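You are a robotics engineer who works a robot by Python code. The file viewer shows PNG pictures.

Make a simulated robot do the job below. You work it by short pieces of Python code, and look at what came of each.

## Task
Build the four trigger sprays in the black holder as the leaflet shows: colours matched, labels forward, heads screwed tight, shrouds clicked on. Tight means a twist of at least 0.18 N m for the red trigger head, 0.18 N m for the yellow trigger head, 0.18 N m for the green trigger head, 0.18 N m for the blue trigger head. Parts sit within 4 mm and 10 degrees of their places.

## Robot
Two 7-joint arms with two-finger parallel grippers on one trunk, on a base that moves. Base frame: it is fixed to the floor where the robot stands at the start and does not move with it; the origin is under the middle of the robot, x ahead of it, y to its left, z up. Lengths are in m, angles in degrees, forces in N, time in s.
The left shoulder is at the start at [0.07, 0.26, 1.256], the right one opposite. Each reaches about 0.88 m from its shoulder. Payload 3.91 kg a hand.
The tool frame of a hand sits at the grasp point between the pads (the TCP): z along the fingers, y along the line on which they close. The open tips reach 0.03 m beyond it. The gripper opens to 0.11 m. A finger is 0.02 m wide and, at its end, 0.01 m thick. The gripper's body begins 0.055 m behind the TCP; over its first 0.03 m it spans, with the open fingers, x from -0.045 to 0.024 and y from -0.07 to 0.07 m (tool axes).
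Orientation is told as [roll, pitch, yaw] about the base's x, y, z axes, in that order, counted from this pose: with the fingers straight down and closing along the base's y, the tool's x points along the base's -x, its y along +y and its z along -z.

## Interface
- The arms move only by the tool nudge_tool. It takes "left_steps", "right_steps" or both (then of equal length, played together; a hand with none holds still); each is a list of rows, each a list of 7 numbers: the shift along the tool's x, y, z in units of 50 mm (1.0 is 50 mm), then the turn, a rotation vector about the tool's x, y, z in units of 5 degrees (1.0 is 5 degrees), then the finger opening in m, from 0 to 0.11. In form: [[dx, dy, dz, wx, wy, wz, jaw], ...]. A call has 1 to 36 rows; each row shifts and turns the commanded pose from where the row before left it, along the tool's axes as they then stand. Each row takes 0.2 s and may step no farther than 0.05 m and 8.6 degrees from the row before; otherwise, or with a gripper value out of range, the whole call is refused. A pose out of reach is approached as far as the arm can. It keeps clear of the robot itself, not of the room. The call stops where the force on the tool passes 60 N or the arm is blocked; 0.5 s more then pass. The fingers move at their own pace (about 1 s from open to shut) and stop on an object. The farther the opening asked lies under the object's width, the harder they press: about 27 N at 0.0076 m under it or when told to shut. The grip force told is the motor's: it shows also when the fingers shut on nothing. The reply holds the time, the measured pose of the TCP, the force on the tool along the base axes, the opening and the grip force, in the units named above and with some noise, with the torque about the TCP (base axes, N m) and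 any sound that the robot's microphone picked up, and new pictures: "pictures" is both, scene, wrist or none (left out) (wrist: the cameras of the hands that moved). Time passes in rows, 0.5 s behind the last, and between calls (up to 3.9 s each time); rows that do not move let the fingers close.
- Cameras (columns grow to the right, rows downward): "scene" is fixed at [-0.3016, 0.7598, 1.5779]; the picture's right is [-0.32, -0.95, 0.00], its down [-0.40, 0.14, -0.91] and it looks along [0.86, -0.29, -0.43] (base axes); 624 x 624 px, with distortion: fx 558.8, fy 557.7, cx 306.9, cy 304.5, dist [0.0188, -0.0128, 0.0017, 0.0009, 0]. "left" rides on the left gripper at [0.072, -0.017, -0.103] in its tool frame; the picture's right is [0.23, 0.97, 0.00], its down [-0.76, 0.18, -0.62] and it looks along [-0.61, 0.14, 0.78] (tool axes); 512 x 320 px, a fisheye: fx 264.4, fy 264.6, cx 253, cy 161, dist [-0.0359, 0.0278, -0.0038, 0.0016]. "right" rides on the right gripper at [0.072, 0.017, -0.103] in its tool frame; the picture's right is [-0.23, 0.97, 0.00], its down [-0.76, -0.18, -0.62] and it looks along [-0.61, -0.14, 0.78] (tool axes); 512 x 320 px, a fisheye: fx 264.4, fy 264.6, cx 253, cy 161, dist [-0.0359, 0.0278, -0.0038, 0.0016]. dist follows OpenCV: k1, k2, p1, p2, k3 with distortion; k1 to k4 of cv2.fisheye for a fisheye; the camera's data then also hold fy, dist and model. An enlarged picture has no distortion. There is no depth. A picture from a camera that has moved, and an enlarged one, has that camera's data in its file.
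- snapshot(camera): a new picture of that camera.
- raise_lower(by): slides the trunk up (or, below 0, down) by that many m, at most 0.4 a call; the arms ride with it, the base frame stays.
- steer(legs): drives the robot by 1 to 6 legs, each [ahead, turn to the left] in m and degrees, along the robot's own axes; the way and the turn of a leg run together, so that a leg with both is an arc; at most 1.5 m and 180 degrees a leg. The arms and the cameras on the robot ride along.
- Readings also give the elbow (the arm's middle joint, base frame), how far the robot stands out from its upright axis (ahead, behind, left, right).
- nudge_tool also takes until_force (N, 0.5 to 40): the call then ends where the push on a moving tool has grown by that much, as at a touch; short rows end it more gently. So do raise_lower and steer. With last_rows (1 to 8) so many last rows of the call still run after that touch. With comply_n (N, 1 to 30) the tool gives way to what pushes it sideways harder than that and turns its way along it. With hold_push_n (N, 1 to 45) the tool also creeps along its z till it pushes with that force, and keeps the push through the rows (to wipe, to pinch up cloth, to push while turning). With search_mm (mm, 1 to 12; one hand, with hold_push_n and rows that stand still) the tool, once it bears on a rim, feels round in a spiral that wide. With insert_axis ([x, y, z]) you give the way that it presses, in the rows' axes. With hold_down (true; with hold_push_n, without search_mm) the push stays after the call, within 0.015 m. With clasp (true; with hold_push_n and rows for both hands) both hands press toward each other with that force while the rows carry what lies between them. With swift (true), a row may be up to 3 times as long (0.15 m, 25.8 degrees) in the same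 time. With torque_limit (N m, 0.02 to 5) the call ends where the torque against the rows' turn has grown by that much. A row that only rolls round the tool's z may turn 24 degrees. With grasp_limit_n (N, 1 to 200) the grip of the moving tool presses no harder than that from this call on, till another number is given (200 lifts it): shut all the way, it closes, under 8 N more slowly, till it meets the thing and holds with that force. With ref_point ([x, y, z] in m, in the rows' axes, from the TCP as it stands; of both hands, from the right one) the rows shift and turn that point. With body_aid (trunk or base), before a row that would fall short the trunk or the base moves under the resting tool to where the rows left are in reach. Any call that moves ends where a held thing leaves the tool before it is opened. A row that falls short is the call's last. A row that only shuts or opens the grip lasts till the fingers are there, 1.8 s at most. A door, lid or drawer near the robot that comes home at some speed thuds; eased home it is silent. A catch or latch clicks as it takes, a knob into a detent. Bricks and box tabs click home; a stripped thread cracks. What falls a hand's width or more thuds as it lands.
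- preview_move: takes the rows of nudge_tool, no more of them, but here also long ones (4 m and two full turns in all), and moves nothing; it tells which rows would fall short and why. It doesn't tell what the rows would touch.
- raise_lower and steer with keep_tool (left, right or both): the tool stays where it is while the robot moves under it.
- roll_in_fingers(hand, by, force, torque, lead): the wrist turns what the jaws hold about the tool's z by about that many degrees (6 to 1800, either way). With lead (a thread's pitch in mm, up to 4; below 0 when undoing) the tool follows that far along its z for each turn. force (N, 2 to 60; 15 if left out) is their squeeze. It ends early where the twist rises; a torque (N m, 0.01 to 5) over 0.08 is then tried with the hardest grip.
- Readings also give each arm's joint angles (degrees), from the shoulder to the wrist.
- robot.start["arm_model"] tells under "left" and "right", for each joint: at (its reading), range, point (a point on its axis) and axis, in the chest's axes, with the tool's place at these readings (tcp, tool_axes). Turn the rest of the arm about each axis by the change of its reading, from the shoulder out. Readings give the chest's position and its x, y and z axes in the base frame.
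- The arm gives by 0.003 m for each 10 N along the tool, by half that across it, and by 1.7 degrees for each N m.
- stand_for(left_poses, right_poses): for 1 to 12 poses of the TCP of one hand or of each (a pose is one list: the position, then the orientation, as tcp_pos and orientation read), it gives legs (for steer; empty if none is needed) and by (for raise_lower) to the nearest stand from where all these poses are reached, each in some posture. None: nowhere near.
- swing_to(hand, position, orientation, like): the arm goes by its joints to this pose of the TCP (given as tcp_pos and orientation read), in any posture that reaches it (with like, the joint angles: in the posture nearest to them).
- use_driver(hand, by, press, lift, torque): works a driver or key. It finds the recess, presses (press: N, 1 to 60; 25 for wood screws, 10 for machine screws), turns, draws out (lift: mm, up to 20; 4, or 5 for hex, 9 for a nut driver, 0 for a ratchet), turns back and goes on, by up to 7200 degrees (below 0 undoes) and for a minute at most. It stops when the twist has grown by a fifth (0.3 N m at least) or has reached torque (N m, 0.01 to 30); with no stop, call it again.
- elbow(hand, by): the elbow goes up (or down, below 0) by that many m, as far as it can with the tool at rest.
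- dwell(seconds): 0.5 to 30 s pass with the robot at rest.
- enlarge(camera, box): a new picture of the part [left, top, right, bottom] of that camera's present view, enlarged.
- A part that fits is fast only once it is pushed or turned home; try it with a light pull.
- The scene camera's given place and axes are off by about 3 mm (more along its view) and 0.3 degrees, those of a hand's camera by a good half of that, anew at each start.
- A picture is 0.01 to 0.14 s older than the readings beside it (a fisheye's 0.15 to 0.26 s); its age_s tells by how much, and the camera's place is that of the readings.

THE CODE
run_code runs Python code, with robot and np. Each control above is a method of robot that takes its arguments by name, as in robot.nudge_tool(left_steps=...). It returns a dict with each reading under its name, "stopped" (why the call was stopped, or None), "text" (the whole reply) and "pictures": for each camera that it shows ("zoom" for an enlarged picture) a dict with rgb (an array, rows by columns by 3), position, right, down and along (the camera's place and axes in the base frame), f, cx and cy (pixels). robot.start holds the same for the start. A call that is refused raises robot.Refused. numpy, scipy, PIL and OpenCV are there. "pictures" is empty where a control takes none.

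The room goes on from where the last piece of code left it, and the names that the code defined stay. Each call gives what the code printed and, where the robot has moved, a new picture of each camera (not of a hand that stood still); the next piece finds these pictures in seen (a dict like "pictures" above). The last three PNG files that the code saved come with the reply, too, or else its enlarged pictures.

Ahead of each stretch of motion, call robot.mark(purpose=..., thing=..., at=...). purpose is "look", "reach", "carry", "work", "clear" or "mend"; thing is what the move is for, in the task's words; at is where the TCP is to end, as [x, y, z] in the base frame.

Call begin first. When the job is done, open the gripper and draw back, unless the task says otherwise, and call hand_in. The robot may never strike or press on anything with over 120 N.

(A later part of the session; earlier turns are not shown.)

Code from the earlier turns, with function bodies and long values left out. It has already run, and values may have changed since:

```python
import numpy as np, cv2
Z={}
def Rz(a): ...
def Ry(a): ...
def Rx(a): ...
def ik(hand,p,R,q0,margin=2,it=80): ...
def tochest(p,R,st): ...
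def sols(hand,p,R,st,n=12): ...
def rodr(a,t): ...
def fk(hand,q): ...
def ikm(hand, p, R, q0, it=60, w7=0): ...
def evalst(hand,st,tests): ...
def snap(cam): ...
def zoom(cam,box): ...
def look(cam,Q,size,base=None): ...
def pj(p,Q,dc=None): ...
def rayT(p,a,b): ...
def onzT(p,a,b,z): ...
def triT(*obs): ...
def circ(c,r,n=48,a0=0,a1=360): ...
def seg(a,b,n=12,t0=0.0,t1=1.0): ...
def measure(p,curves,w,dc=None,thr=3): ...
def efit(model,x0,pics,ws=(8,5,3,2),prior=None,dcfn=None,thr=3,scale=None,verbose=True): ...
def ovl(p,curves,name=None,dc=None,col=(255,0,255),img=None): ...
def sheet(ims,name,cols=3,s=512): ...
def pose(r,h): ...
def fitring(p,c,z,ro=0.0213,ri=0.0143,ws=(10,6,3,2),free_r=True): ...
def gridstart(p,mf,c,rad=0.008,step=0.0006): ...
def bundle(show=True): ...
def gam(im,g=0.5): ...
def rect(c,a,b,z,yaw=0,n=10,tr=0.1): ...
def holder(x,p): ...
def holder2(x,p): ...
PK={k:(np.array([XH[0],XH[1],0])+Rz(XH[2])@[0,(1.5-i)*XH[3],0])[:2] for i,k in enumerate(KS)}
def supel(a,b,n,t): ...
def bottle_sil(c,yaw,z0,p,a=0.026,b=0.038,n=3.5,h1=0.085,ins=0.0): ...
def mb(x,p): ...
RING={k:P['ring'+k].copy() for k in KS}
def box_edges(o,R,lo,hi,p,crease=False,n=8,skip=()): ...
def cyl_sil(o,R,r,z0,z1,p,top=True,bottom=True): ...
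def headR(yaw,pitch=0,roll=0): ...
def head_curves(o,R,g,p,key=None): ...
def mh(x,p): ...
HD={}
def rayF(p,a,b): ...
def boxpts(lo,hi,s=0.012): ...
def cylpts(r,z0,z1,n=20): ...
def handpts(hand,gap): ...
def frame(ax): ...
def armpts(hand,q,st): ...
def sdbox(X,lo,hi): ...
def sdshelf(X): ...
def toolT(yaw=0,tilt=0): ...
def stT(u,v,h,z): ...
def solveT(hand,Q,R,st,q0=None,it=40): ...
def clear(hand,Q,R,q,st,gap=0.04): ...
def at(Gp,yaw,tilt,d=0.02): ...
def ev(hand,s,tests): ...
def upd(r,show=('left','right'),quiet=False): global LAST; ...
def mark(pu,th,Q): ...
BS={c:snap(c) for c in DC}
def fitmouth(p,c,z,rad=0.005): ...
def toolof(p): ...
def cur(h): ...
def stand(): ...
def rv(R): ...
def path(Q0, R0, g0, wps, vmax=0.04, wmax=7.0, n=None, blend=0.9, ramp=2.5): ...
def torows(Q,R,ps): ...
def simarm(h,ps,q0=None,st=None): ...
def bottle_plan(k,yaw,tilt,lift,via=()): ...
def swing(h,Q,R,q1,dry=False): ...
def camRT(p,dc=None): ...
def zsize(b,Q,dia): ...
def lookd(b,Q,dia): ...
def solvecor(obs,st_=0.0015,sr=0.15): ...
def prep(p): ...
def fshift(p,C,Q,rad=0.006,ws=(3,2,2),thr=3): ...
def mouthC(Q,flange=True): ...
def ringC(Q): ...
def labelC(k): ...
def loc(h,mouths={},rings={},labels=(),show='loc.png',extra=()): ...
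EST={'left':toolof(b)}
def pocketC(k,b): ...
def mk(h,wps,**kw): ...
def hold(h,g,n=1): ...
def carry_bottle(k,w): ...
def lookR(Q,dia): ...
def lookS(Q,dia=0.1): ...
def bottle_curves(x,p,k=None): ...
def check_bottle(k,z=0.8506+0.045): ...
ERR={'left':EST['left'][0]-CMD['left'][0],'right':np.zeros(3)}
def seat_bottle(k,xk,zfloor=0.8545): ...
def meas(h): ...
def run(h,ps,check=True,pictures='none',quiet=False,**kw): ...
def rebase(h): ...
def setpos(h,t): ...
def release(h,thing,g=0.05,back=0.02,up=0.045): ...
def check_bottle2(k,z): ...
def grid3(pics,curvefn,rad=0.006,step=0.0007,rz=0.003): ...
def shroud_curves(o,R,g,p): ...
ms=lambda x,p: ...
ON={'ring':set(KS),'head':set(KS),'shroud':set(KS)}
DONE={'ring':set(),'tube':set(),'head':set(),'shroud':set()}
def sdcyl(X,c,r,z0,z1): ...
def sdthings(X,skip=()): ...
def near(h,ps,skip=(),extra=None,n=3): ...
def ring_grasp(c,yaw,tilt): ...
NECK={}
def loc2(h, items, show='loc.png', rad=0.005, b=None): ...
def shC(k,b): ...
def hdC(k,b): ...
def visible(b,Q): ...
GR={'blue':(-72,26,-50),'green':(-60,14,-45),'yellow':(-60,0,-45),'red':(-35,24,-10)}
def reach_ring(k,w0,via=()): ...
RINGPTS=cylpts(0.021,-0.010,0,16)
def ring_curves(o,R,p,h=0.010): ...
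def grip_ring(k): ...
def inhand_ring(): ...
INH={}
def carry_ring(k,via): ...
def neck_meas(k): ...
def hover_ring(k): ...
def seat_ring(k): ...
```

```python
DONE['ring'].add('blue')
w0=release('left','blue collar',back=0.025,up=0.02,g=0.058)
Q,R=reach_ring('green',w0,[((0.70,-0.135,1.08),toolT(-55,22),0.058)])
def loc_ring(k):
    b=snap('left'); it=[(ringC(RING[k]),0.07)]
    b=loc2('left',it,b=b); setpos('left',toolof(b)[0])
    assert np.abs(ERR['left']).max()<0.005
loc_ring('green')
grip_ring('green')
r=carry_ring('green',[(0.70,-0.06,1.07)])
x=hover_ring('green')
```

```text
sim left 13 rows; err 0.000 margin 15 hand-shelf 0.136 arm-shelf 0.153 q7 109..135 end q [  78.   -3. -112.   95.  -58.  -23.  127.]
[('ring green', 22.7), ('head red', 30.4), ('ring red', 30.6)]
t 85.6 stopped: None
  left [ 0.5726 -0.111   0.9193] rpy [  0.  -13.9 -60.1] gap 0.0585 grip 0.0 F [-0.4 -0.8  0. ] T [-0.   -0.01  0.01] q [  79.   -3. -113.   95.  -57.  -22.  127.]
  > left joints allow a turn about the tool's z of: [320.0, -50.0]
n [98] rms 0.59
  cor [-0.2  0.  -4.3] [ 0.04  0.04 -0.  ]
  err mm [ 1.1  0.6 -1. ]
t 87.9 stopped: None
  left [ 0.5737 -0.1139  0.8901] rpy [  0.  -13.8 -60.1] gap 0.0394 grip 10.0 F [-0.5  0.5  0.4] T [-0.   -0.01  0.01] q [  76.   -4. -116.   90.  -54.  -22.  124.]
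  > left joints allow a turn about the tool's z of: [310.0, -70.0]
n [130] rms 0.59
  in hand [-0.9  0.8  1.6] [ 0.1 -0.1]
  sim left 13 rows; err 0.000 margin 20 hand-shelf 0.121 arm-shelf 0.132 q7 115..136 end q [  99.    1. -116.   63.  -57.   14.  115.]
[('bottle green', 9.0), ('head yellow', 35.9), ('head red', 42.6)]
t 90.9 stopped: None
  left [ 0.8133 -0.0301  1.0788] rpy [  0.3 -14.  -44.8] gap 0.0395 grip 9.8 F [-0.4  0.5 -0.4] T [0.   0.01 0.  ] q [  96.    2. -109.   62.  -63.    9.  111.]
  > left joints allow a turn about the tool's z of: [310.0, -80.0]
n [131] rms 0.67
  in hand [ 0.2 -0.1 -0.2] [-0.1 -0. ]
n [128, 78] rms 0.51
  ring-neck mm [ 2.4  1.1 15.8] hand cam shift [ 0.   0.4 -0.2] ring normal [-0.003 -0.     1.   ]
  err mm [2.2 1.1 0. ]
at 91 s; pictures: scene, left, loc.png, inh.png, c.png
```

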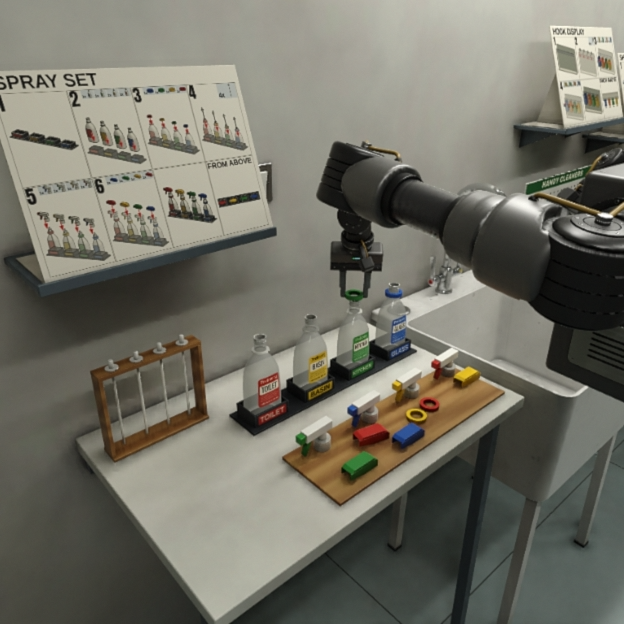

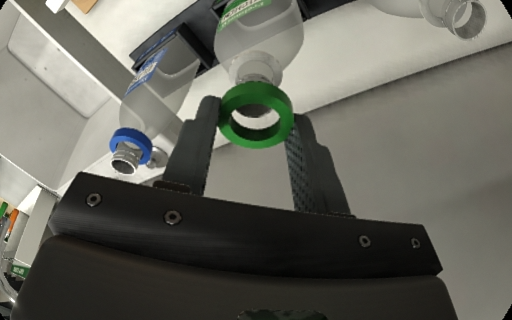

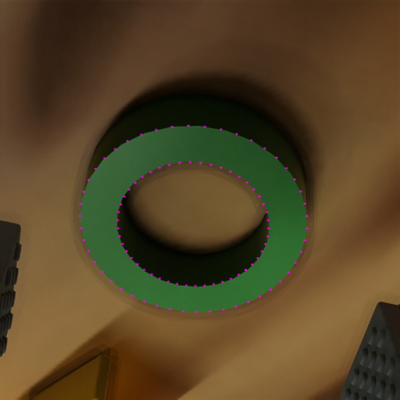

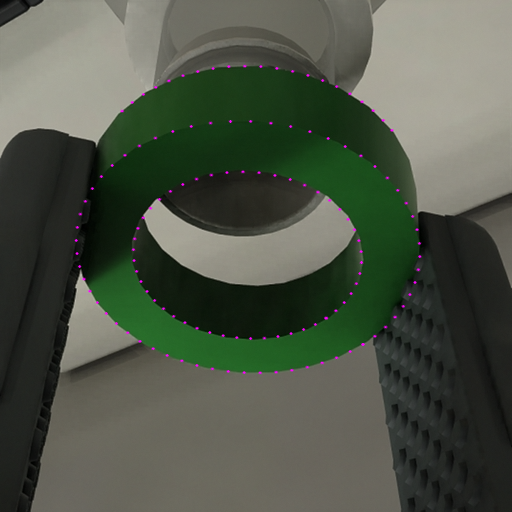

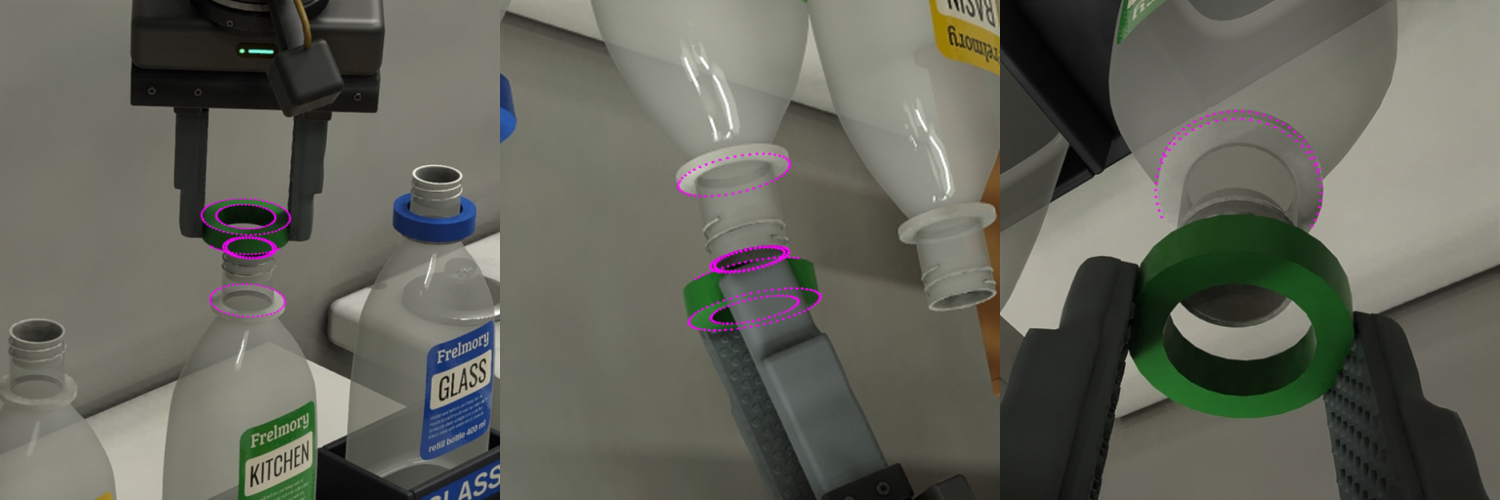

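```python
r=seat_ring('green')
assert (EST['left'][0]+EST['left'][1]@INH['p'])[2]<1.0245
DONE['ring'].add('green')
def loc_ring(k):
    b=snap('left'); t,R=toolof(b); o=camRT(b)[0]; az=np.degrees(np.arctan2(o[1]-RING[k][1],o[0]-RING[k][0]))
    it=[(ringC(RING[k]),0.07)]+[hdC(j,b) for j in ON['head'] if visible(b,HD[j][:3]+[0,0.02,0.04])][:1]
    b=loc2('left',it,b=b); setpos('left',toolof(b)[0]-[0,0,0.0005])
    assert np.abs(ERR['left']).max()<0.005
w0=release('left','green collar',back=0.025,up=0.012,g=0.058)
Q,R=reach_ring('yellow',w0,[((0.71,-0.015,1.08),toolT(-52,8),0.058)])
loc_ring('yellow')
grip_ring('yellow')
r=carry_ring('yellow',[(0.70,0.06,1.07)])
x=hover_ring('yellow')
```

```text
t 93.8 stopped: stopped in row 11 (left hand): the force on the tool changed by as much as was asked; the commanded pose now lies on the row's line, as far along as the tool got
  left [ 0.8112 -0.0334  1.0452] rpy [  0.4 -14.1 -45. ] gap 0.0392 grip 10.4 F [ 0.7 -0.4 -0.6] T [-0.01  0.02  0.  ] q [  93.    2. -110.   61.  -61.    7.  110.]
  > left joints allow a turn about the tool's z of: [310.0, -80.0]
  > stopped in row 11 (left hand): the force on the tool changed by as much as was asked; the commanded pose now lies on the row's line, as far along as the tool got
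  est [ 0.8129 -0.0312  1.0457] meas [ 0.8138 -0.0318  1.0456]
  ring top z 1.0244
  sim left 12 rows; err 0.000 margin 23 hand-shelf 0.125 arm-shelf 0.132 q7 112..132 end q [  85.    4. -120.  100.  -61.  -10.  126.]
[('head yellow', 14.3), ('ring yellow', 22.5), ('ring red', 30.0)]
t 97.1 stopped: None
  left [0.5877 0.0074 0.9164] rpy [  0.1   0.1 -59.7] gap 0.0585 grip 0.0 F [-0.4  0.2 -0.3] T [-0.02 -0.05 -0.02] q [  81.    6. -114.   99.  -66.  -12.  125.]
  > left joints allow a turn about the tool's z of: [310.0, -50.0]
n [98, 148] rms 0.57
  cor [-1.4 -0.3  0.5] [ 0.21 -0.04  0.13]
  err mm [ 1.9  1.1 -1.9]
t 99.9 stopped: None
  left [0.5854 0.0057 0.888 ] rpy [  0.1   0.3 -60.1] gap 0.0388 grip 10.1 F [0.4 0.1 0.3] T [-0.02 -0.01 -0.03] q [  78.    6. -116.   95.  -64.  -14.  122.]
  > left joints allow a turn about the tool's z of: [300.0, -50.0]
n [127] rms 0.65
  in hand [-0.2 -0.1  1.3] [-0.5 -0.3]
  sim left 13 rows; err 0.000 margin 20 hand-shelf 0.044 arm-shelf 0.026 q7 103..131 end q [ 102.    7. -126.   60.  -64.   27.  103.]
[('bottle yellow', 9.2), ('head yellow', 39.1), ('head blue', 40.1)]
t 103.0 stopped: None
  left [0.8153 0.1042 1.0762] rpy [  0.   -0.2 -45.2] gap 0.0388 grip 10.2 F [0.7 0.2 0.5] T [-0.02 -0.06  0.03] q [  99.    8. -120.   57.  -70.   23.   99.]
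  > left joints allow a turn about the tool's z of: [290.0, -80.0]
n [127] rms 0.72
  in hand [ 0.   0.  -0.1] [0.2 0.3]
n [129, 73] rms 0.45
  ring-neck mm [ 2.8  1.7 13.7] hand cam shift [0.1 0.  0. ] ring normal [-0.004  0.003  1.   ]
  err mm [ 2.8  1.7 -2.2]
at 103 s; pictures: scene, left, loc.png, inh.png, c.png
```

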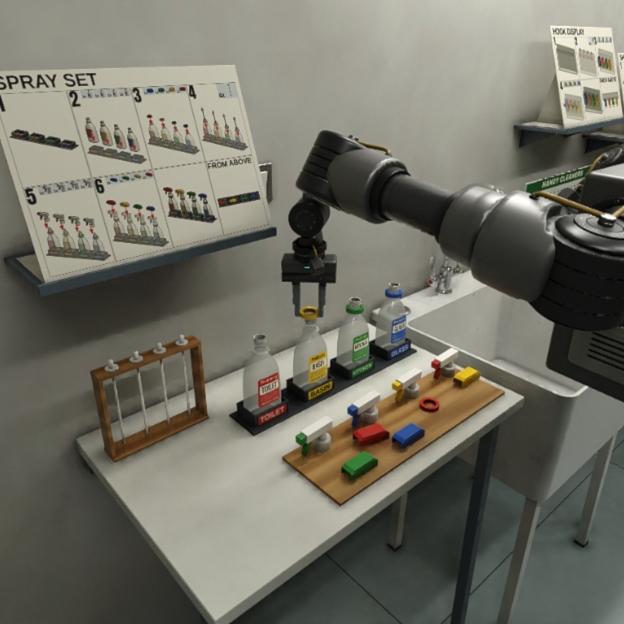

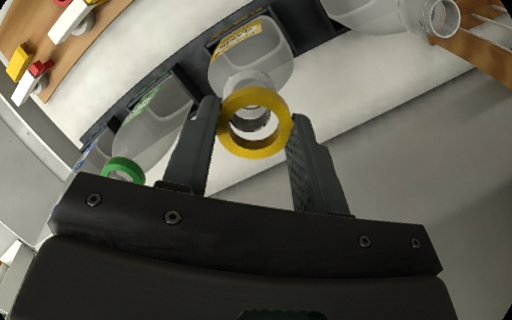

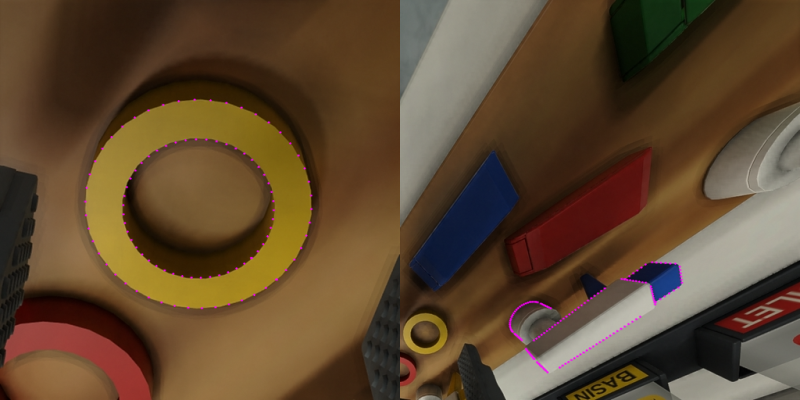

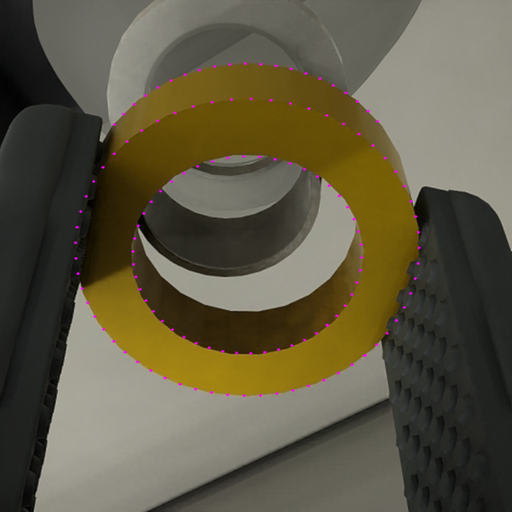

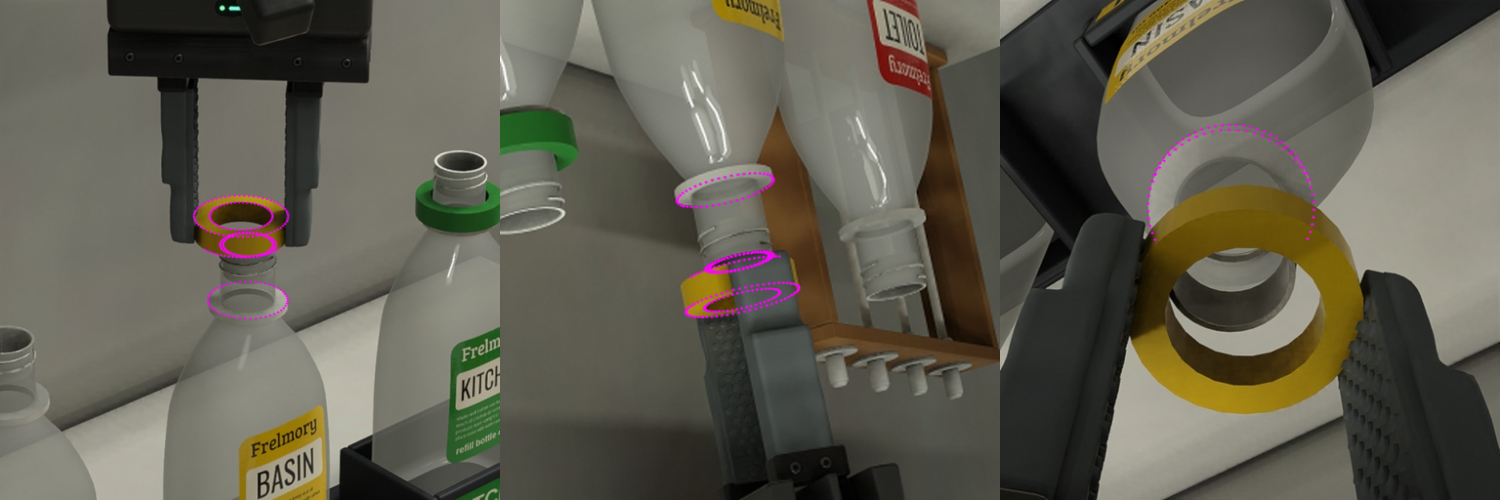

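```python
r=seat_ring('yellow')
assert (EST['left'][0]+EST['left'][1]@INH['p'])[2]<1.025
DONE['ring'].add('yellow')
w0=release('left','yellow collar',back=0.025,up=0.008,g=0.058)
Q,R=reach_ring('red',(w0[0]+[-0.01,0,0],w0[1],w0[2]),[((0.71,0.05,1.075),toolT(-40,12),0.058)])
loc_ring('red')
grip_ring('red')
r=carry_ring('red',[(0.70,0.15,1.06)])
x=hover_ring('red')
```

```text
t 106.1 stopped: stopped in row 11 (left hand): the force on the tool changed by as much as was asked; the commanded pose now lies on the row's line, as far along as the tool got
  left [0.8134 0.1008 1.0441] rpy [  0.1  -0.2 -45.2] gap 0.0386 grip 9.8 F [-1.   0.6 -0.6] T [ 0.03 -0.01 -0.01] q [  96.    7. -120.   56.  -68.   21.   99.]
  > left joints allow a turn about the tool's z of: [290.0, -80.0]
  > stopped in row 11 (left hand): the force on the tool changed by as much as was asked; the commanded pose now lies on the row's line, as far along as the tool got
  est [0.8144 0.1025 1.0422] meas [0.8165 0.1024 1.0423]
  ring top z 1.0223
  sim left 13 rows; err 0.000 margin 19 hand-shelf 0.055 arm-shelf 0.027 q7 103..162 end q [  77.    7. -115.  109.  -57.  -43.  152.]
[('head yellow', 15.2), ('ring red', 22.2), ('bottle yellow', 27.1)]
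t 109.5 stopped: None
  left [ 0.5837 -0.0406  0.9173] rpy [ -0.1 -23.9 -34.9] gap 0.0577 grip 0.2 F [ 0.1 -0.6  0.6] T [0.02 0.01 0.02] q [  76.    7. -115.  109.  -57.  -43.  152.]
  > left joints allow a turn about the tool's z of: [340.0, -30.0]
n [98, 119] rms 0.7
  cor [ 1.3 -1.1 -0.2] [ 0.11  0.03 -0.19]
  err mm [ 2.4  0.6 -0.4]
t 112.2 stopped: None
  left [ 0.5863 -0.0433  0.8895] rpy [  0.  -24.2 -35. ] gap 0.0385 grip 10.7 F [1.  0.3 4.2] T [-0.05 -0.03  0.03] q [  74.    7. -117.  105.  -52.  -44.  147.]
  > left joints allow a turn about the tool's z of: [330.0, -50.0]
n [126] rms 0.56
  in hand [ 1.5 -1.4  1.6] [ 0.5 -0. ]
  sim left 15 rows; err 0.000 margin 23 hand-shelf 0.038 arm-shelf 0.042 q7 135..166 end q [ 100.   40. -113.   94.  -56.  -11.  135.]
[('bottle red', 8.8), ('head yellow', 27.6), ('head blue', 44.2)]
t 115.7 stopped: None
  left [0.8051 0.2406 1.0759] rpy [ -0.1 -23.9 -10.2] gap 0.0387 grip 10.3 F [-0.4 -0.8 -0.3] T [ 0.04  0.   -0.01] q [  97.   40. -110.   93.  -58.  -12.  133.]
  > left joints allow a turn about the tool's z of: [320.0, -40.0]
n [128] rms 0.65
  in hand [ 0.2 -0.  -0.2] [ 0.  -0.1]
n [107, 80] rms 0.48
  ring-neck mm [ 3.5  2.3 13.4] hand cam shift [0.2 0.2 0.2] ring normal [ 0.002 -0.009  1.   ]
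  err mm [ 3.3  2.3 -2.4]
at 116 s; pictures: scene, left, loc.png, inh.png, c.png
```

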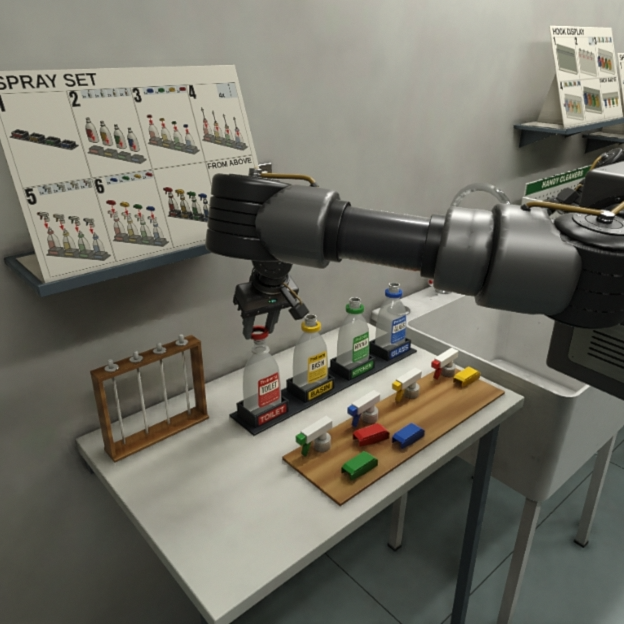

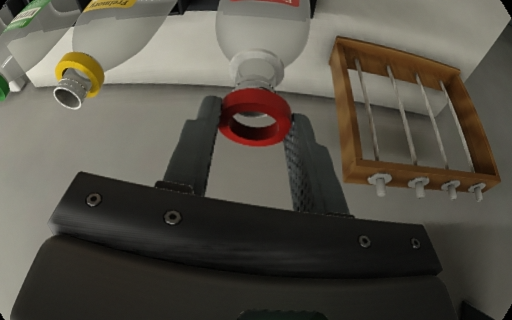

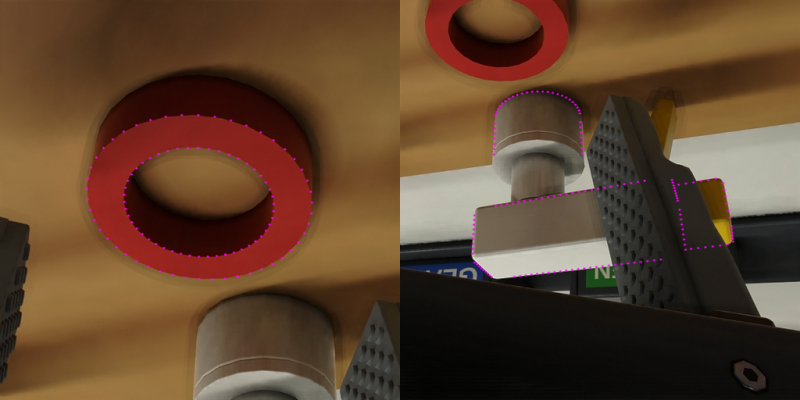

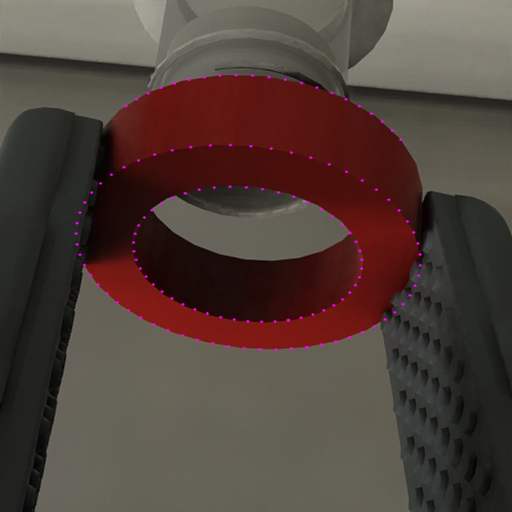

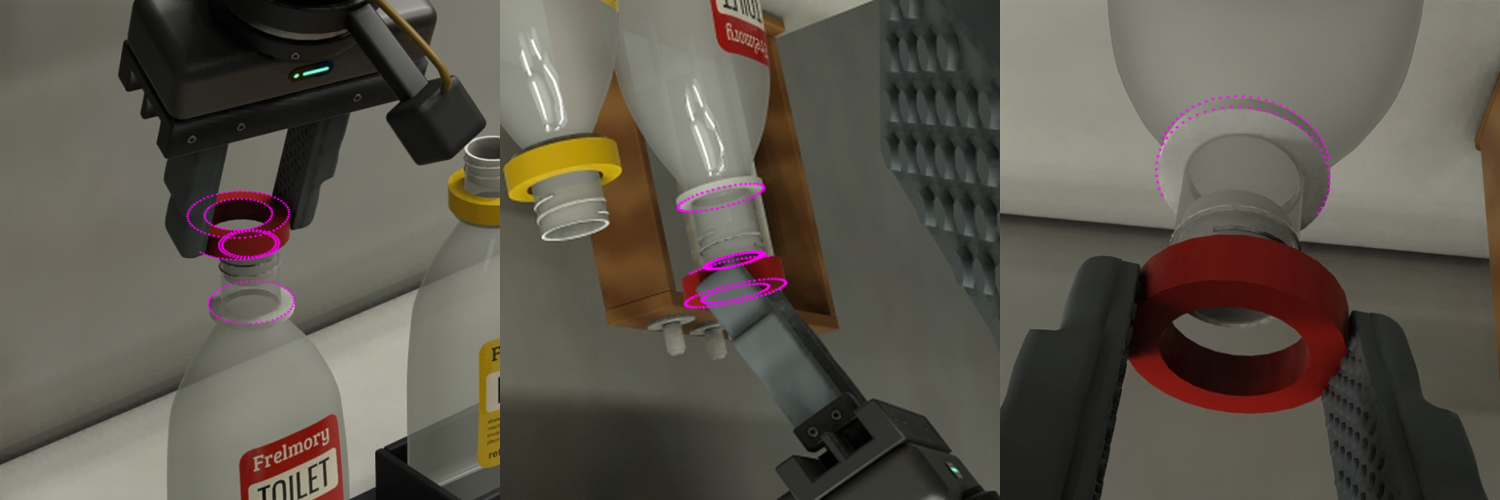

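```python
r=seat_ring('red')
DONE['ring'].add('red')
def tube_top_curves(o,R,p,rf=0.013,rs=0.005,hs=0.0145):
    # o: centre of the flange's top face
    cam=R.T@(camRT(p)[0]-o); az=np.degrees(np.arctan2(cam[1],cam[0]))
    C=[circ((0,0,0),rf,40,az-140,az+140),circ((0,0,-0.002),rf,24,az-70,az+70)]
    return [c@R.T+o for c in C]+cyl_sil(o,R,rs,0,hs,p,top=False,bottom=False)
TB=[]
ims=[]
for i in range(4):
    c=np.array([0.9047,0.3633+0.0483*i,1.0358]); pp=[Z['t'],Z['rackL'],Z['rackR'],lookR(c,0.07)]
    if i==0:
        Z['rackL']['cor']=np.array([-0.0008,0.00145,0,0,0,0]); Z['rackR']['cor']=np.array([-0.001,-0.001,0,0,0,0])
    d=grid3(pp,lambda p:tube_top_curves(c,np.eye(3),p),0.003,0.0004,0.002)
    x=efit(lambda x,p:tube_top_curves(x[:3],np.eye(3),p,x[3],x[4]),np.r_[c+d,0.013,0.005],pp,ws=(3,2),thr=2); print(x); TB.append(x[:3])
    if i in(0,3): ims+=[ovl(p,tube_top_curves(x[:3],np.eye(3),p,x[3],x[4])) for p in pp]
sheet(ims,'c.png',4,450)
print('tip',onzT(Z['t'],565,538,0.862), triT((Z['t'],565,538),(Z['rackL'],127,108)))
print('bar',triT((Z['t'],577,60),(Z['rackL'],29,321)),onzT(Z['rackL'],33,262,1.0338),onzT(Z['rackL'],475,325,1.0338),onzT(Z['rackL'],458,377,1.0338))
```

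```text
t 118.5 stopped: stopped in row 11 (left hand): the force on the tool changed by as much as was asked; the commanded pose now lies on the row's line, as far along as the tool got
  left [0.8015 0.2394 1.0453] rpy [ -0.1 -23.9 -10.1] gap 0.0387 grip 10.3 F [-0.2  0.3  0.1] T [-0.02 -0.    0.  ] q [  93.   40. -110.   92.  -55.  -14.  132.]
  > left joints allow a turn about the tool's z of: [320.0, -40.0]
  > stopped in row 11 (left hand): the force on the tool changed by as much as was asked; the commanded pose now lies on the row's line, as far along as the tool got
  est [0.8036 0.2401 1.0431] meas [0.8044 0.2419 1.0431]
  ring top z 1.0219
n [78, 80, 80, 72] rms 0.61
[0.9056 0.3632 1.0351 0.0119 0.0046]
n [79, 80, 79, 71] rms 0.64
[0.9056 0.4114 1.0351 0.0119 0.0045]
n [79, 79, 78, 72] rms 0.65
[0.9056 0.4596 1.035  0.0119 0.0046]
n [79, 78, 78, 54] rms 0.71
[0.9054 0.5079 1.0353 0.012  0.0046]
tip [0.9026 0.3647 0.862 ] (array([0.9049, 0.3631, 0.8598]), [0.5, 0.5])
bar (array([0.9233, 0.3314, 1.0335]), [0.7, 0.7]) [0.8882 0.3308 1.0338] [0.8871 0.5401 1.0338] [0.9207 0.5414 1.0338]
at 119 s; pictures: scene, left, c.png
```

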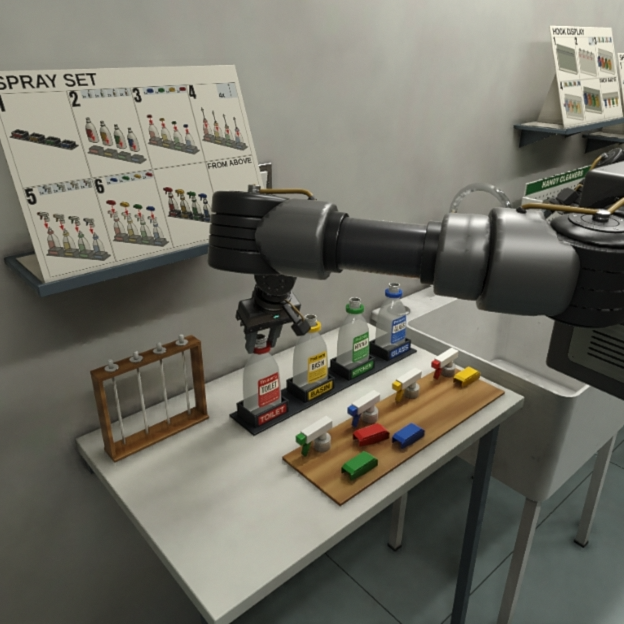

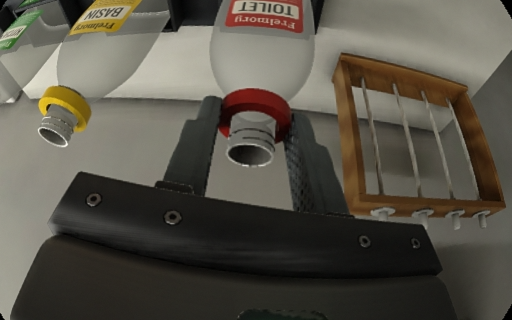

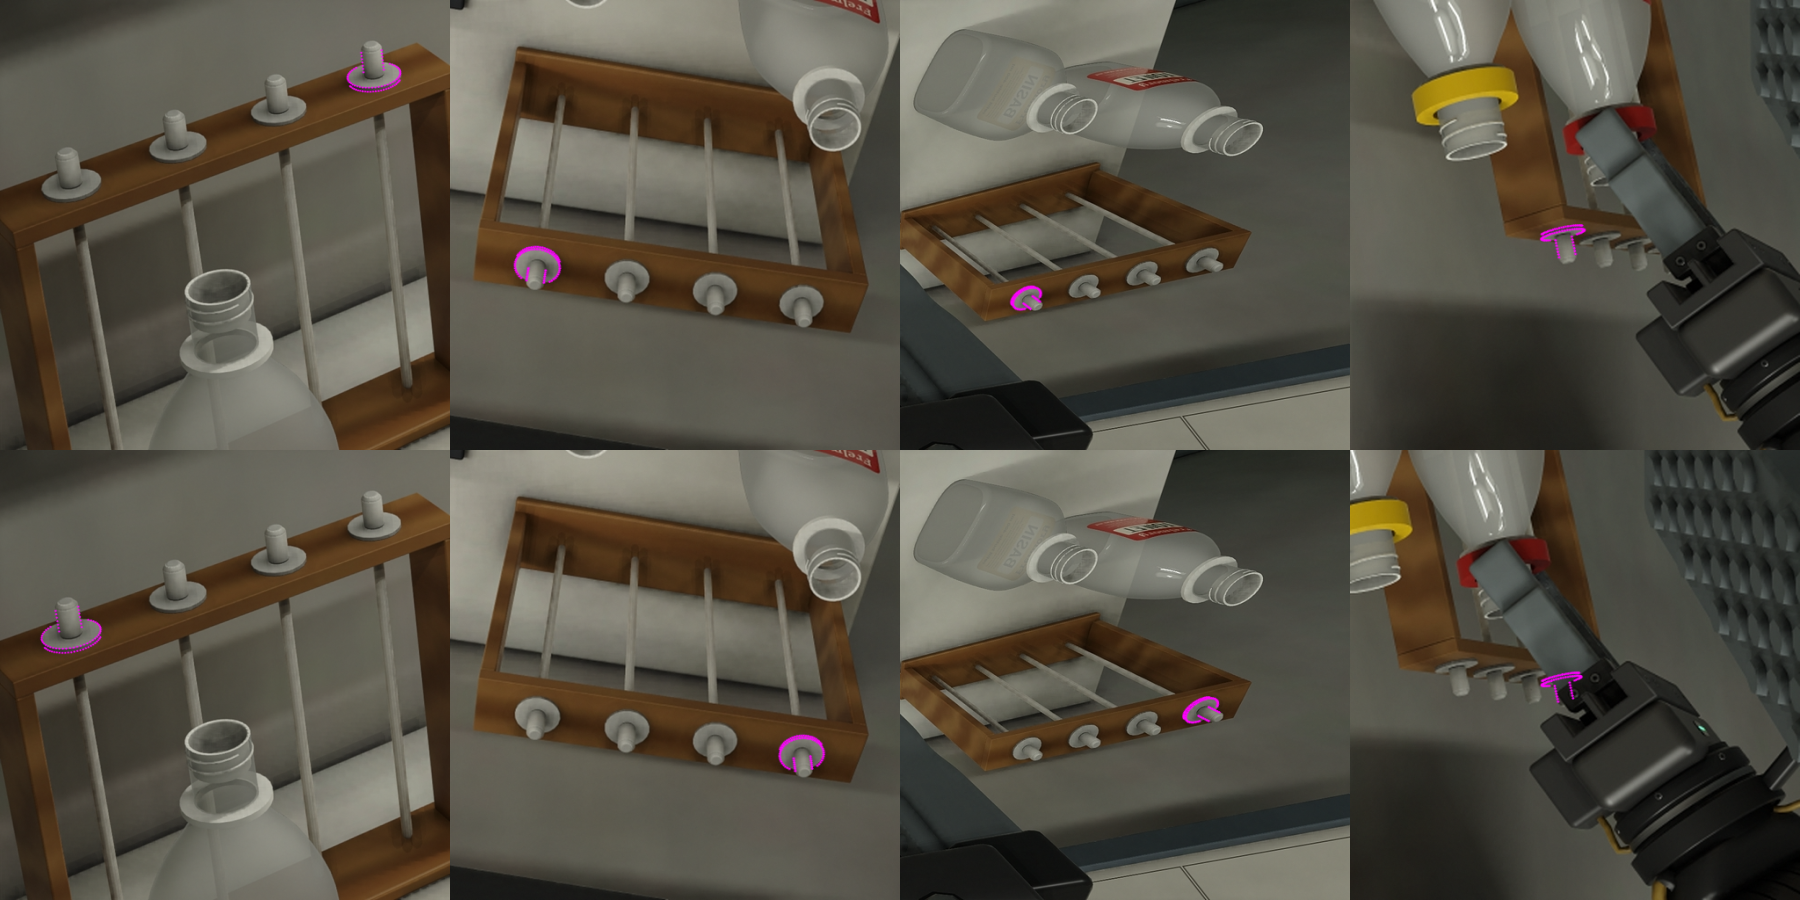

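```python
TT=75
def tube_grasp(o,yaw=0):
    R=toolT(yaw,TT); s,c=np.sin(np.radians(TT)),np.cos(np.radians(TT))
    E=np.array(o)+[0,0,0.0025+0.008*c]   # where the pad's lower edge crosses the stem's axis
    return E-R@[0.01,0,0.022],R
Qg,Rg=tube_grasp(TB[0]); TP=Rg.T@(TB[0]-Qg); TRin=Rg.T
def tool_for_tube(o,Rt,yaw,tp=None,tr=None):
    R=Rt@Rz(yaw)@(TRin if tr is None else tr).T; return np.array(o)-R@(TP if tp is None else tp),R
def extract(o0,lean=20):
    piv=np.array([o0[0],o0[1],1.0295]); w=[]
    for L,a,f in [(0.03,0,0.3),(0.065,7,0.45),(0.105,14,0.5),(0.145,18,0.5),(0.1855,lean,0.45)]:
        Rt=Ry(-a); w.append((*tool_for_tube(piv+Rt@[0,0,L],Rt,0),0.0,f))
    return w
YW={'blue':-32,'green':-25,'yellow':-18,'red':-8}
def tube_hover(k):
    Rt=Ry(-8 if k=='red' else 0); return tool_for_tube(NECK[k]+[0,0,0.008]+Rt@[0,0,0.175],Rt,YW[k])
def tube_carry(o0,k):
    w=extract(o0); Q1,R1=w[-1][:2]
    w.append((Q1+[-0.06,0,0.002],R1,0.0,0.7))
    Rt=Ry(-8); 
    if k!='red': w.append((*tool_for_tube([0.735,0.27,1.222],Rt,YW[k]*0.3),0.0))
    Q2,R2=tube_hover(k)
    w+=[(Q2+[-0.04,0.035,0.002],R2,0.0),(Q2,R2,0.0,0.5)]
    return w
TUBEPTS=np.vstack([cylpts(0.0025,-0.175,-0.02,4),cylpts(0.012,-0.002,0,8),cylpts(0.0045,0,0.016,4)])
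for i,k in enumerate(['blue','green','yellow','red']):
    Q,R=tube_grasp(TB[i]); q,e,m=solveT('left',Q,R,stand()); ps=path(Q,R,0.0,tube_carry(TB[i],k),blend=0.6); print(k); simarm('left',ps,q)
    print('  grasp',near('left',[(Q,R,0.035)]),'\n  carry',near('left',[(a,b_,0.009) for a,b_,_ in ps[16:]],extra=TUBEPTS@TRin.T+TP),'\n  end',near('left',[(*tool_for_tube(NECK[k]+[0,0,0.002],np.eye(3),YW[k]),0.03)]))
    if i==0:
        for a,b_,_ in ps[:22]: 
            o=a+b_@TP; ax=(b_@TRin)[:,2]; s_=(1.0295-o[2])/ax[2]; print(np.round(o,3),'tip',np.round(o-ax*0.175,3),'at hole mm',np.round((o+ax*s_-TB[0])[:2]*1000,1),np.round(clear('left',a,b_,q,stand(),0.009)[0],3))
```

```text
blue
  sim left 31 rows; err 0.000 margin 7 hand-shelf 0.009 arm-shelf 0.110 q7 50..97 end q [ 78.  10. -81.  98. -19. -58.  93.]
  grasp [('rack', 3.6), ('bottle red', 43.9), ('head green', 127.5)] 
  carry [('bottle blue', 8.0), ('bottle green', 33.8), ('bottle yellow', 34.4)] 
  end [('bottle blue', 5.3), ('bottle green', 34.4), ('head yellow', 78.2)]
[0.906 0.363 1.037] tip [0.906 0.363 0.862] at hole mm [0. 0.] 0.086
[0.906 0.363 1.044] tip [0.906 0.363 0.869] at hole mm [0. 0.] 0.086
[0.906 0.363 1.055] tip [0.906 0.363 0.88 ] at hole mm [-0.  0.] 0.087
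[0.903 0.363 1.069] tip [0.909 0.363 0.894] at hole mm [-0.8  0. ] 0.087
[0.9   0.363 1.085] tip [0.915 0.363 0.91 ] at hole mm [-0.8  0. ] 0.078
[0.894 0.363 1.101] tip [0.92  0.363 0.928] at hole mm [-0.8  0. ] 0.068
[0.886 0.363 1.119] tip [0.921 0.363 0.948] at hole mm [-1.1  0. ] 0.056
[0.877 0.363 1.137] tip [0.921 0.363 0.968] at hole mm [-0.5  0. ] 0.047
[0.868 0.363 1.155] tip [0.918 0.363 0.987] at hole mm [-0.7  0. ] 0.043
[0.858 0.363 1.172] tip [0.913 0.363 1.006] at hole mm [-0.2  0. ] 0.039
[0.85  0.363 1.188] tip [0.908 0.363 1.023] at hole mm [-0.4  0. ] 0.025
[0.84  0.363 1.202] tip [0.899 0.363 1.037] at hole mm [-3.5  0. ] 0.011
[0.815 0.363 1.205] tip [0.874 0.363 1.04 ] at hole mm [-27.2  -0. ] 0.009
[0.788 0.361 1.206] tip [0.847 0.361 1.041] at hole mm [-54.5  -1.9] 0.03
[0.768 0.334 1.211] tip [0.817 0.333 1.043] at hole mm [-85.1 -29.9] 0.047
[0.75  0.298 1.217] tip [0.785 0.298 1.046] at hole mm [-117.3  -65.5] 0.063
[0.737 0.262 1.222] tip [0.761 0.262 1.049] at hole mm [-141.6 -101.6] 0.073
[0.74  0.222 1.222] tip [0.761 0.222 1.049] at hole mm [-141.8 -141.4] 0.069
[0.744 0.183 1.223] tip [0.763 0.182 1.049] at hole mm [-140.5 -181.4] 0.065
[0.748 0.143 1.223] tip [0.765 0.142 1.049] at hole mm [-139.2 -221.3] 0.066
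[0.752 0.103 1.224] tip [0.766 0.102 1.049] at hole mm [-137.9 -261. ] 0.087
[0.756 0.064 1.224] tip [0.768 0.063 1.049] at hole mm [-136.6 -300.6] 0.112
green
  sim left 29 rows; err 0.000 margin 6 hand-shelf 0.008 arm-shelf 0.110 q7 54..113 end q [ 82.  28. -86. 113. -24. -62. 105.]
  grasp [('rack', 3.6), ('bottle red', 91.7), ('board', 132.7)] 
  carry [('bottle green', 7.9), ('bottle yellow', 34.6), ('bottle red', 38.6)] 
  end [('bottle green', 5.2), ('bottle yellow', 45.1), ('head yellow', 80.4)]
yellow
  sim left 27 rows; err 0.000 margin 7 hand-shelf 0.009 arm-shelf 0.111 q7 51..105 end q [ 80.  45. -84. 121. -22. -60. 104.]
  grasp [('rack', 3.5), ('board', 132.6), ('bottle red', 133.9)] 
  carry [('bottle yellow', 7.9), ('bottle red', 39.1), ('rack', 86.5)] 
  end [('bottle yellow', 5.2), ('bottle red', 57.3), ('head blue', 77.6)]
red
  sim left 24 rows; err 0.000 margin 10 hand-shelf 0.010 arm-shelf 0.111 q7 62..90 end q [ 57.  62. -73. 128.  19. -58.  63.]
  grasp [('rack', 3.8), ('board', 132.8), ('bottle red', 176.9)] 
  carry [('bottle red', 7.2), ('rack', 77.4), ('bottle yellow', 118.5)] 
  end [('bottle red', 5.0), ('head green', 75.6), ('rack', 93.4)]
at 119 s; pictures: none, as the robot has not moved
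```

```python
def reach_tube(i,w0,via=()):
    Q,R=tube_grasp(TB[i]); Qp=Q-R[:,2]*0.025+[0,0,0.002]
    mark('reach','dip tube',Q)
    ps=mk('left',[w0,*via,(Qp-R[:,2]*0.03,R,0.034),(Qp,R,0.034,0.6)],blend=1.0); simarm('left',ps); nn=near('left',ps[2:]); print(nn); assert nn[0][1]>4
    run('left',ps)
w0=release('left','red collar',back=0.035,up=0.008,g=0.058)
reach_tube(0,w0,[((0.775,0.30,1.085),toolT(-5,48),0.05)])
bl=snap('left'); pl=lookd(bl,TB[0]+[0,0.02,0.005],0.11); ps_=lookS(TB[0]); pr=lookR(TB[0],0.09)
sheet([ovl(p,tube_top_curves(TB[0],np.eye(3),p,0.012,0.0046)) for p in (pl,ps_,pr)],'c.png',3,560)
```

```text
sim left 13 rows; err 0.000 margin 28 hand-shelf 0.053 arm-shelf 0.048 q7 80..137 end q [ 60.  58. -94.  91.  22. -35.  81.]
[('rack', 12.1), ('bottle red', 19.9), ('bottle yellow', 96.8)]
t 122.6 stopped: None
  left [0.8638 0.3631 1.0648] rpy [ -0.1 -74.9  -0.1] gap 0.0342 grip 0.0 F [-1.  -0.5  0.5] T [ 0.01 -0.04  0.01] q [  72.   57. -112.   91.   26.  -36.   88.]
  > left joints allow a turn about the tool's z of: [270.0, -100.0]
at 123 s; pictures: scene, left, c.png
```

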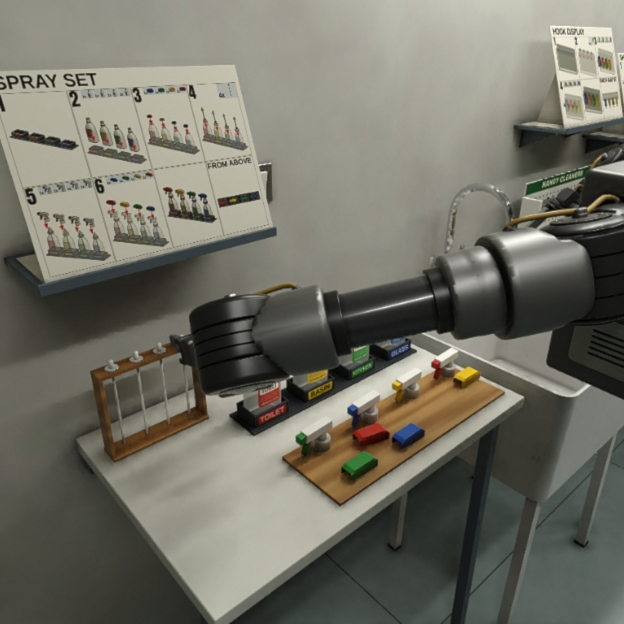

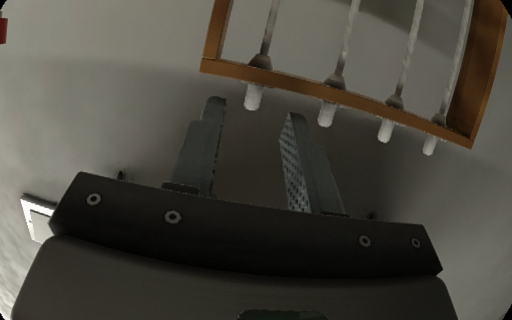

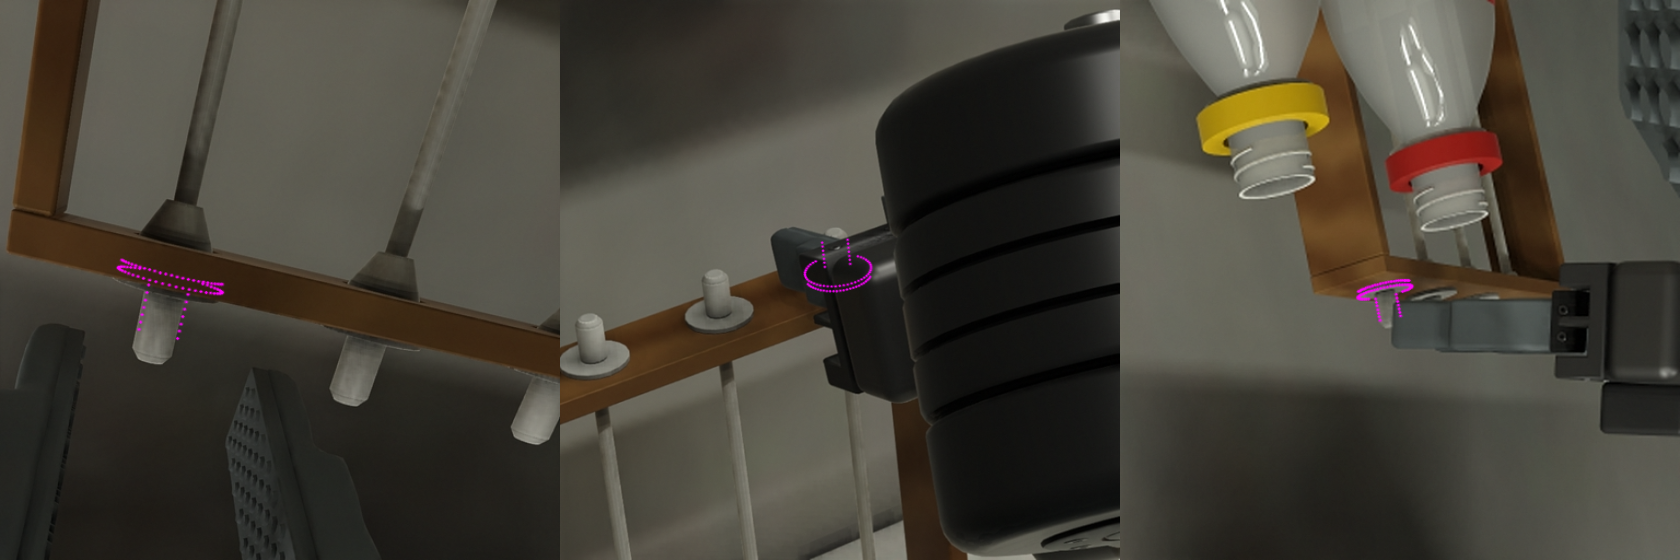

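```python
def stemC(i,b):
    o=TB[i]; cam=camRT(b)[0]-o; az=np.degrees(np.arctan2(cam[1],cam[0]))
    C=cyl_sil(o,np.eye(3),0.0046,0.003,0.014,b,top=False,bottom=False)+[circ(o+[0,0,0.0158],0.0036,8,az-50,az+50)]+cyl_sil(o,np.eye(3),0.0025,-0.05,-0.022,b,top=False,bottom=False)
    return (C,0.08)
def loc_tube(i,show='loc.png'):
    b=snap('left'); it=[stemC(j,b) for j in range(i,min(i+2,4))]
    it.append(([seg([0.8878,TB[i][1]-0.028,1.0335],[0.8878,TB[i][1]+0.028,1.0335],30)],0.09))
    b=loc2('left',it,b=b,show=show); setpos('left',toolof(b)[0])
loc_tube(0)
```

```text
n [36, 34, 31] rms 0.68
  cor [ 4.   1.  -1.3] [-0.09  0.09 -0.01]
  err mm [ 3.1  2.8 -0.6]
at 123 s; pictures: loc.png
```

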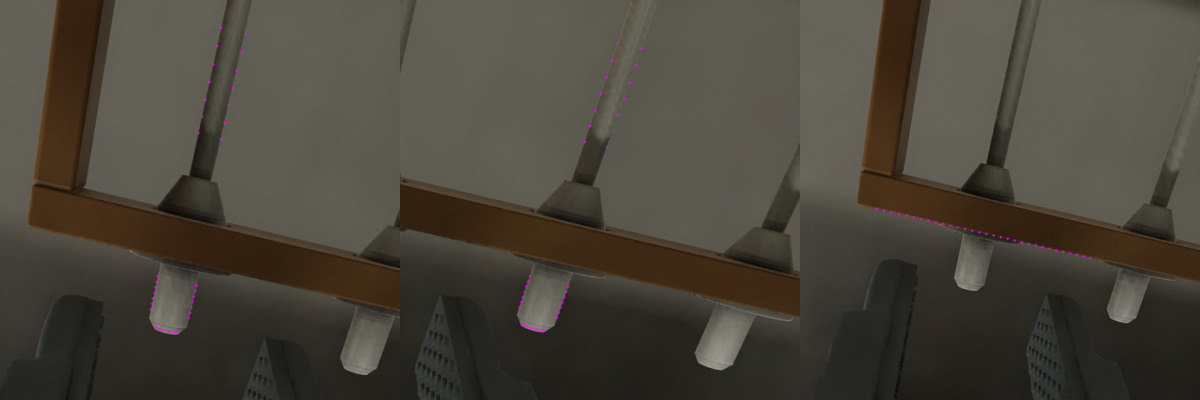

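```python
def extract(o0,lean=22):
    piv=np.array([o0[0],o0[1],1.0295]); w=[]
    for L,a,f in [(0.035,0,0.35),(0.07,8,0.5),(0.11,15,0.55),(0.15,20,0.55),(0.187,lean,0.45)]:
        Rt=Ry(-a); w.append((*tool_for_tube(piv+Rt@[0,0,L],Rt,0),0.0,f))
    return w
def grip_tube(i):
    Q,R=tube_grasp(TB[i])
    ps=mk('left',[(Q,R,0.028,0.35)],ramp=1.5)
    r=run('left',ps+[(Q,R,0.0)],grasp_limit_n=12); assert 0.005<r['left_finger_gap']<0.011
grip_tube(0)
bl=snap('left'); pl=lookd(bl,TB[0],0.07); pr=lookR(TB[0],0.07)
w=extract(TB[0]); mark('carry','dip tube',tool_for_tube(NECK['blue'],np.eye(3),YW['blue'])[0])
ps=mk('left',w,blend=0.6); simarm('left',ps)
r=run('left',ps)
Q,R=EST['left']; o=Q+R@TP; tip=o-(R@TRin)[:,2]*0.175; print(o,tip)
def tube_line(o,ax): return [seg(o+ax*0.016,o-ax*0.175,30)]
p2=look('scene',(o+tip)/2,150,BS['scene']); p3=lookR((o+tip)/2,0.26)
sheet([pl['rgb'],pr['rgb']]+[ovl(p,tube_line(o,(R@TRin)[:,2])) for p in (p2,p3)],'c.png',2,600)
```

```text
t 126.1 stopped: None
  left [0.8842 0.3616 1.0554] rpy [ -0.2 -75.    0.1] gap 0.0078 grip 17.5 F [0.1 0.4 0.9] T [ 0.01 -0.02 -0.01] q [  72.   54. -112.   85.   25.  -34.   91.]
  > left joints allow a turn about the tool's z of: [280.0, -340.0]
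  sim left 13 rows; err 0.000 margin 34 hand-shelf 0.010 arm-shelf 0.108 q7 56..89 end q [ 51.  65. -80. 110.  46. -34.  56.]
t 129.1 stopped: None
  left [0.8072 0.3603 1.2146] rpy [-178.8  -83.1  178.9] gap 0.0078 grip 17.2 F [ 1.  -0.1  0.5] T [ 0.01  0.01 -0.04] q [  73.   65. -111.  110.   57.  -38.   60.]
  > left joints allow a turn about the tool's z of: [240.0, -110.0]
[0.8355 0.3632 1.2029] [0.9011 0.3632 1.0406]
at 129 s; pictures: scene, left, c.png
```

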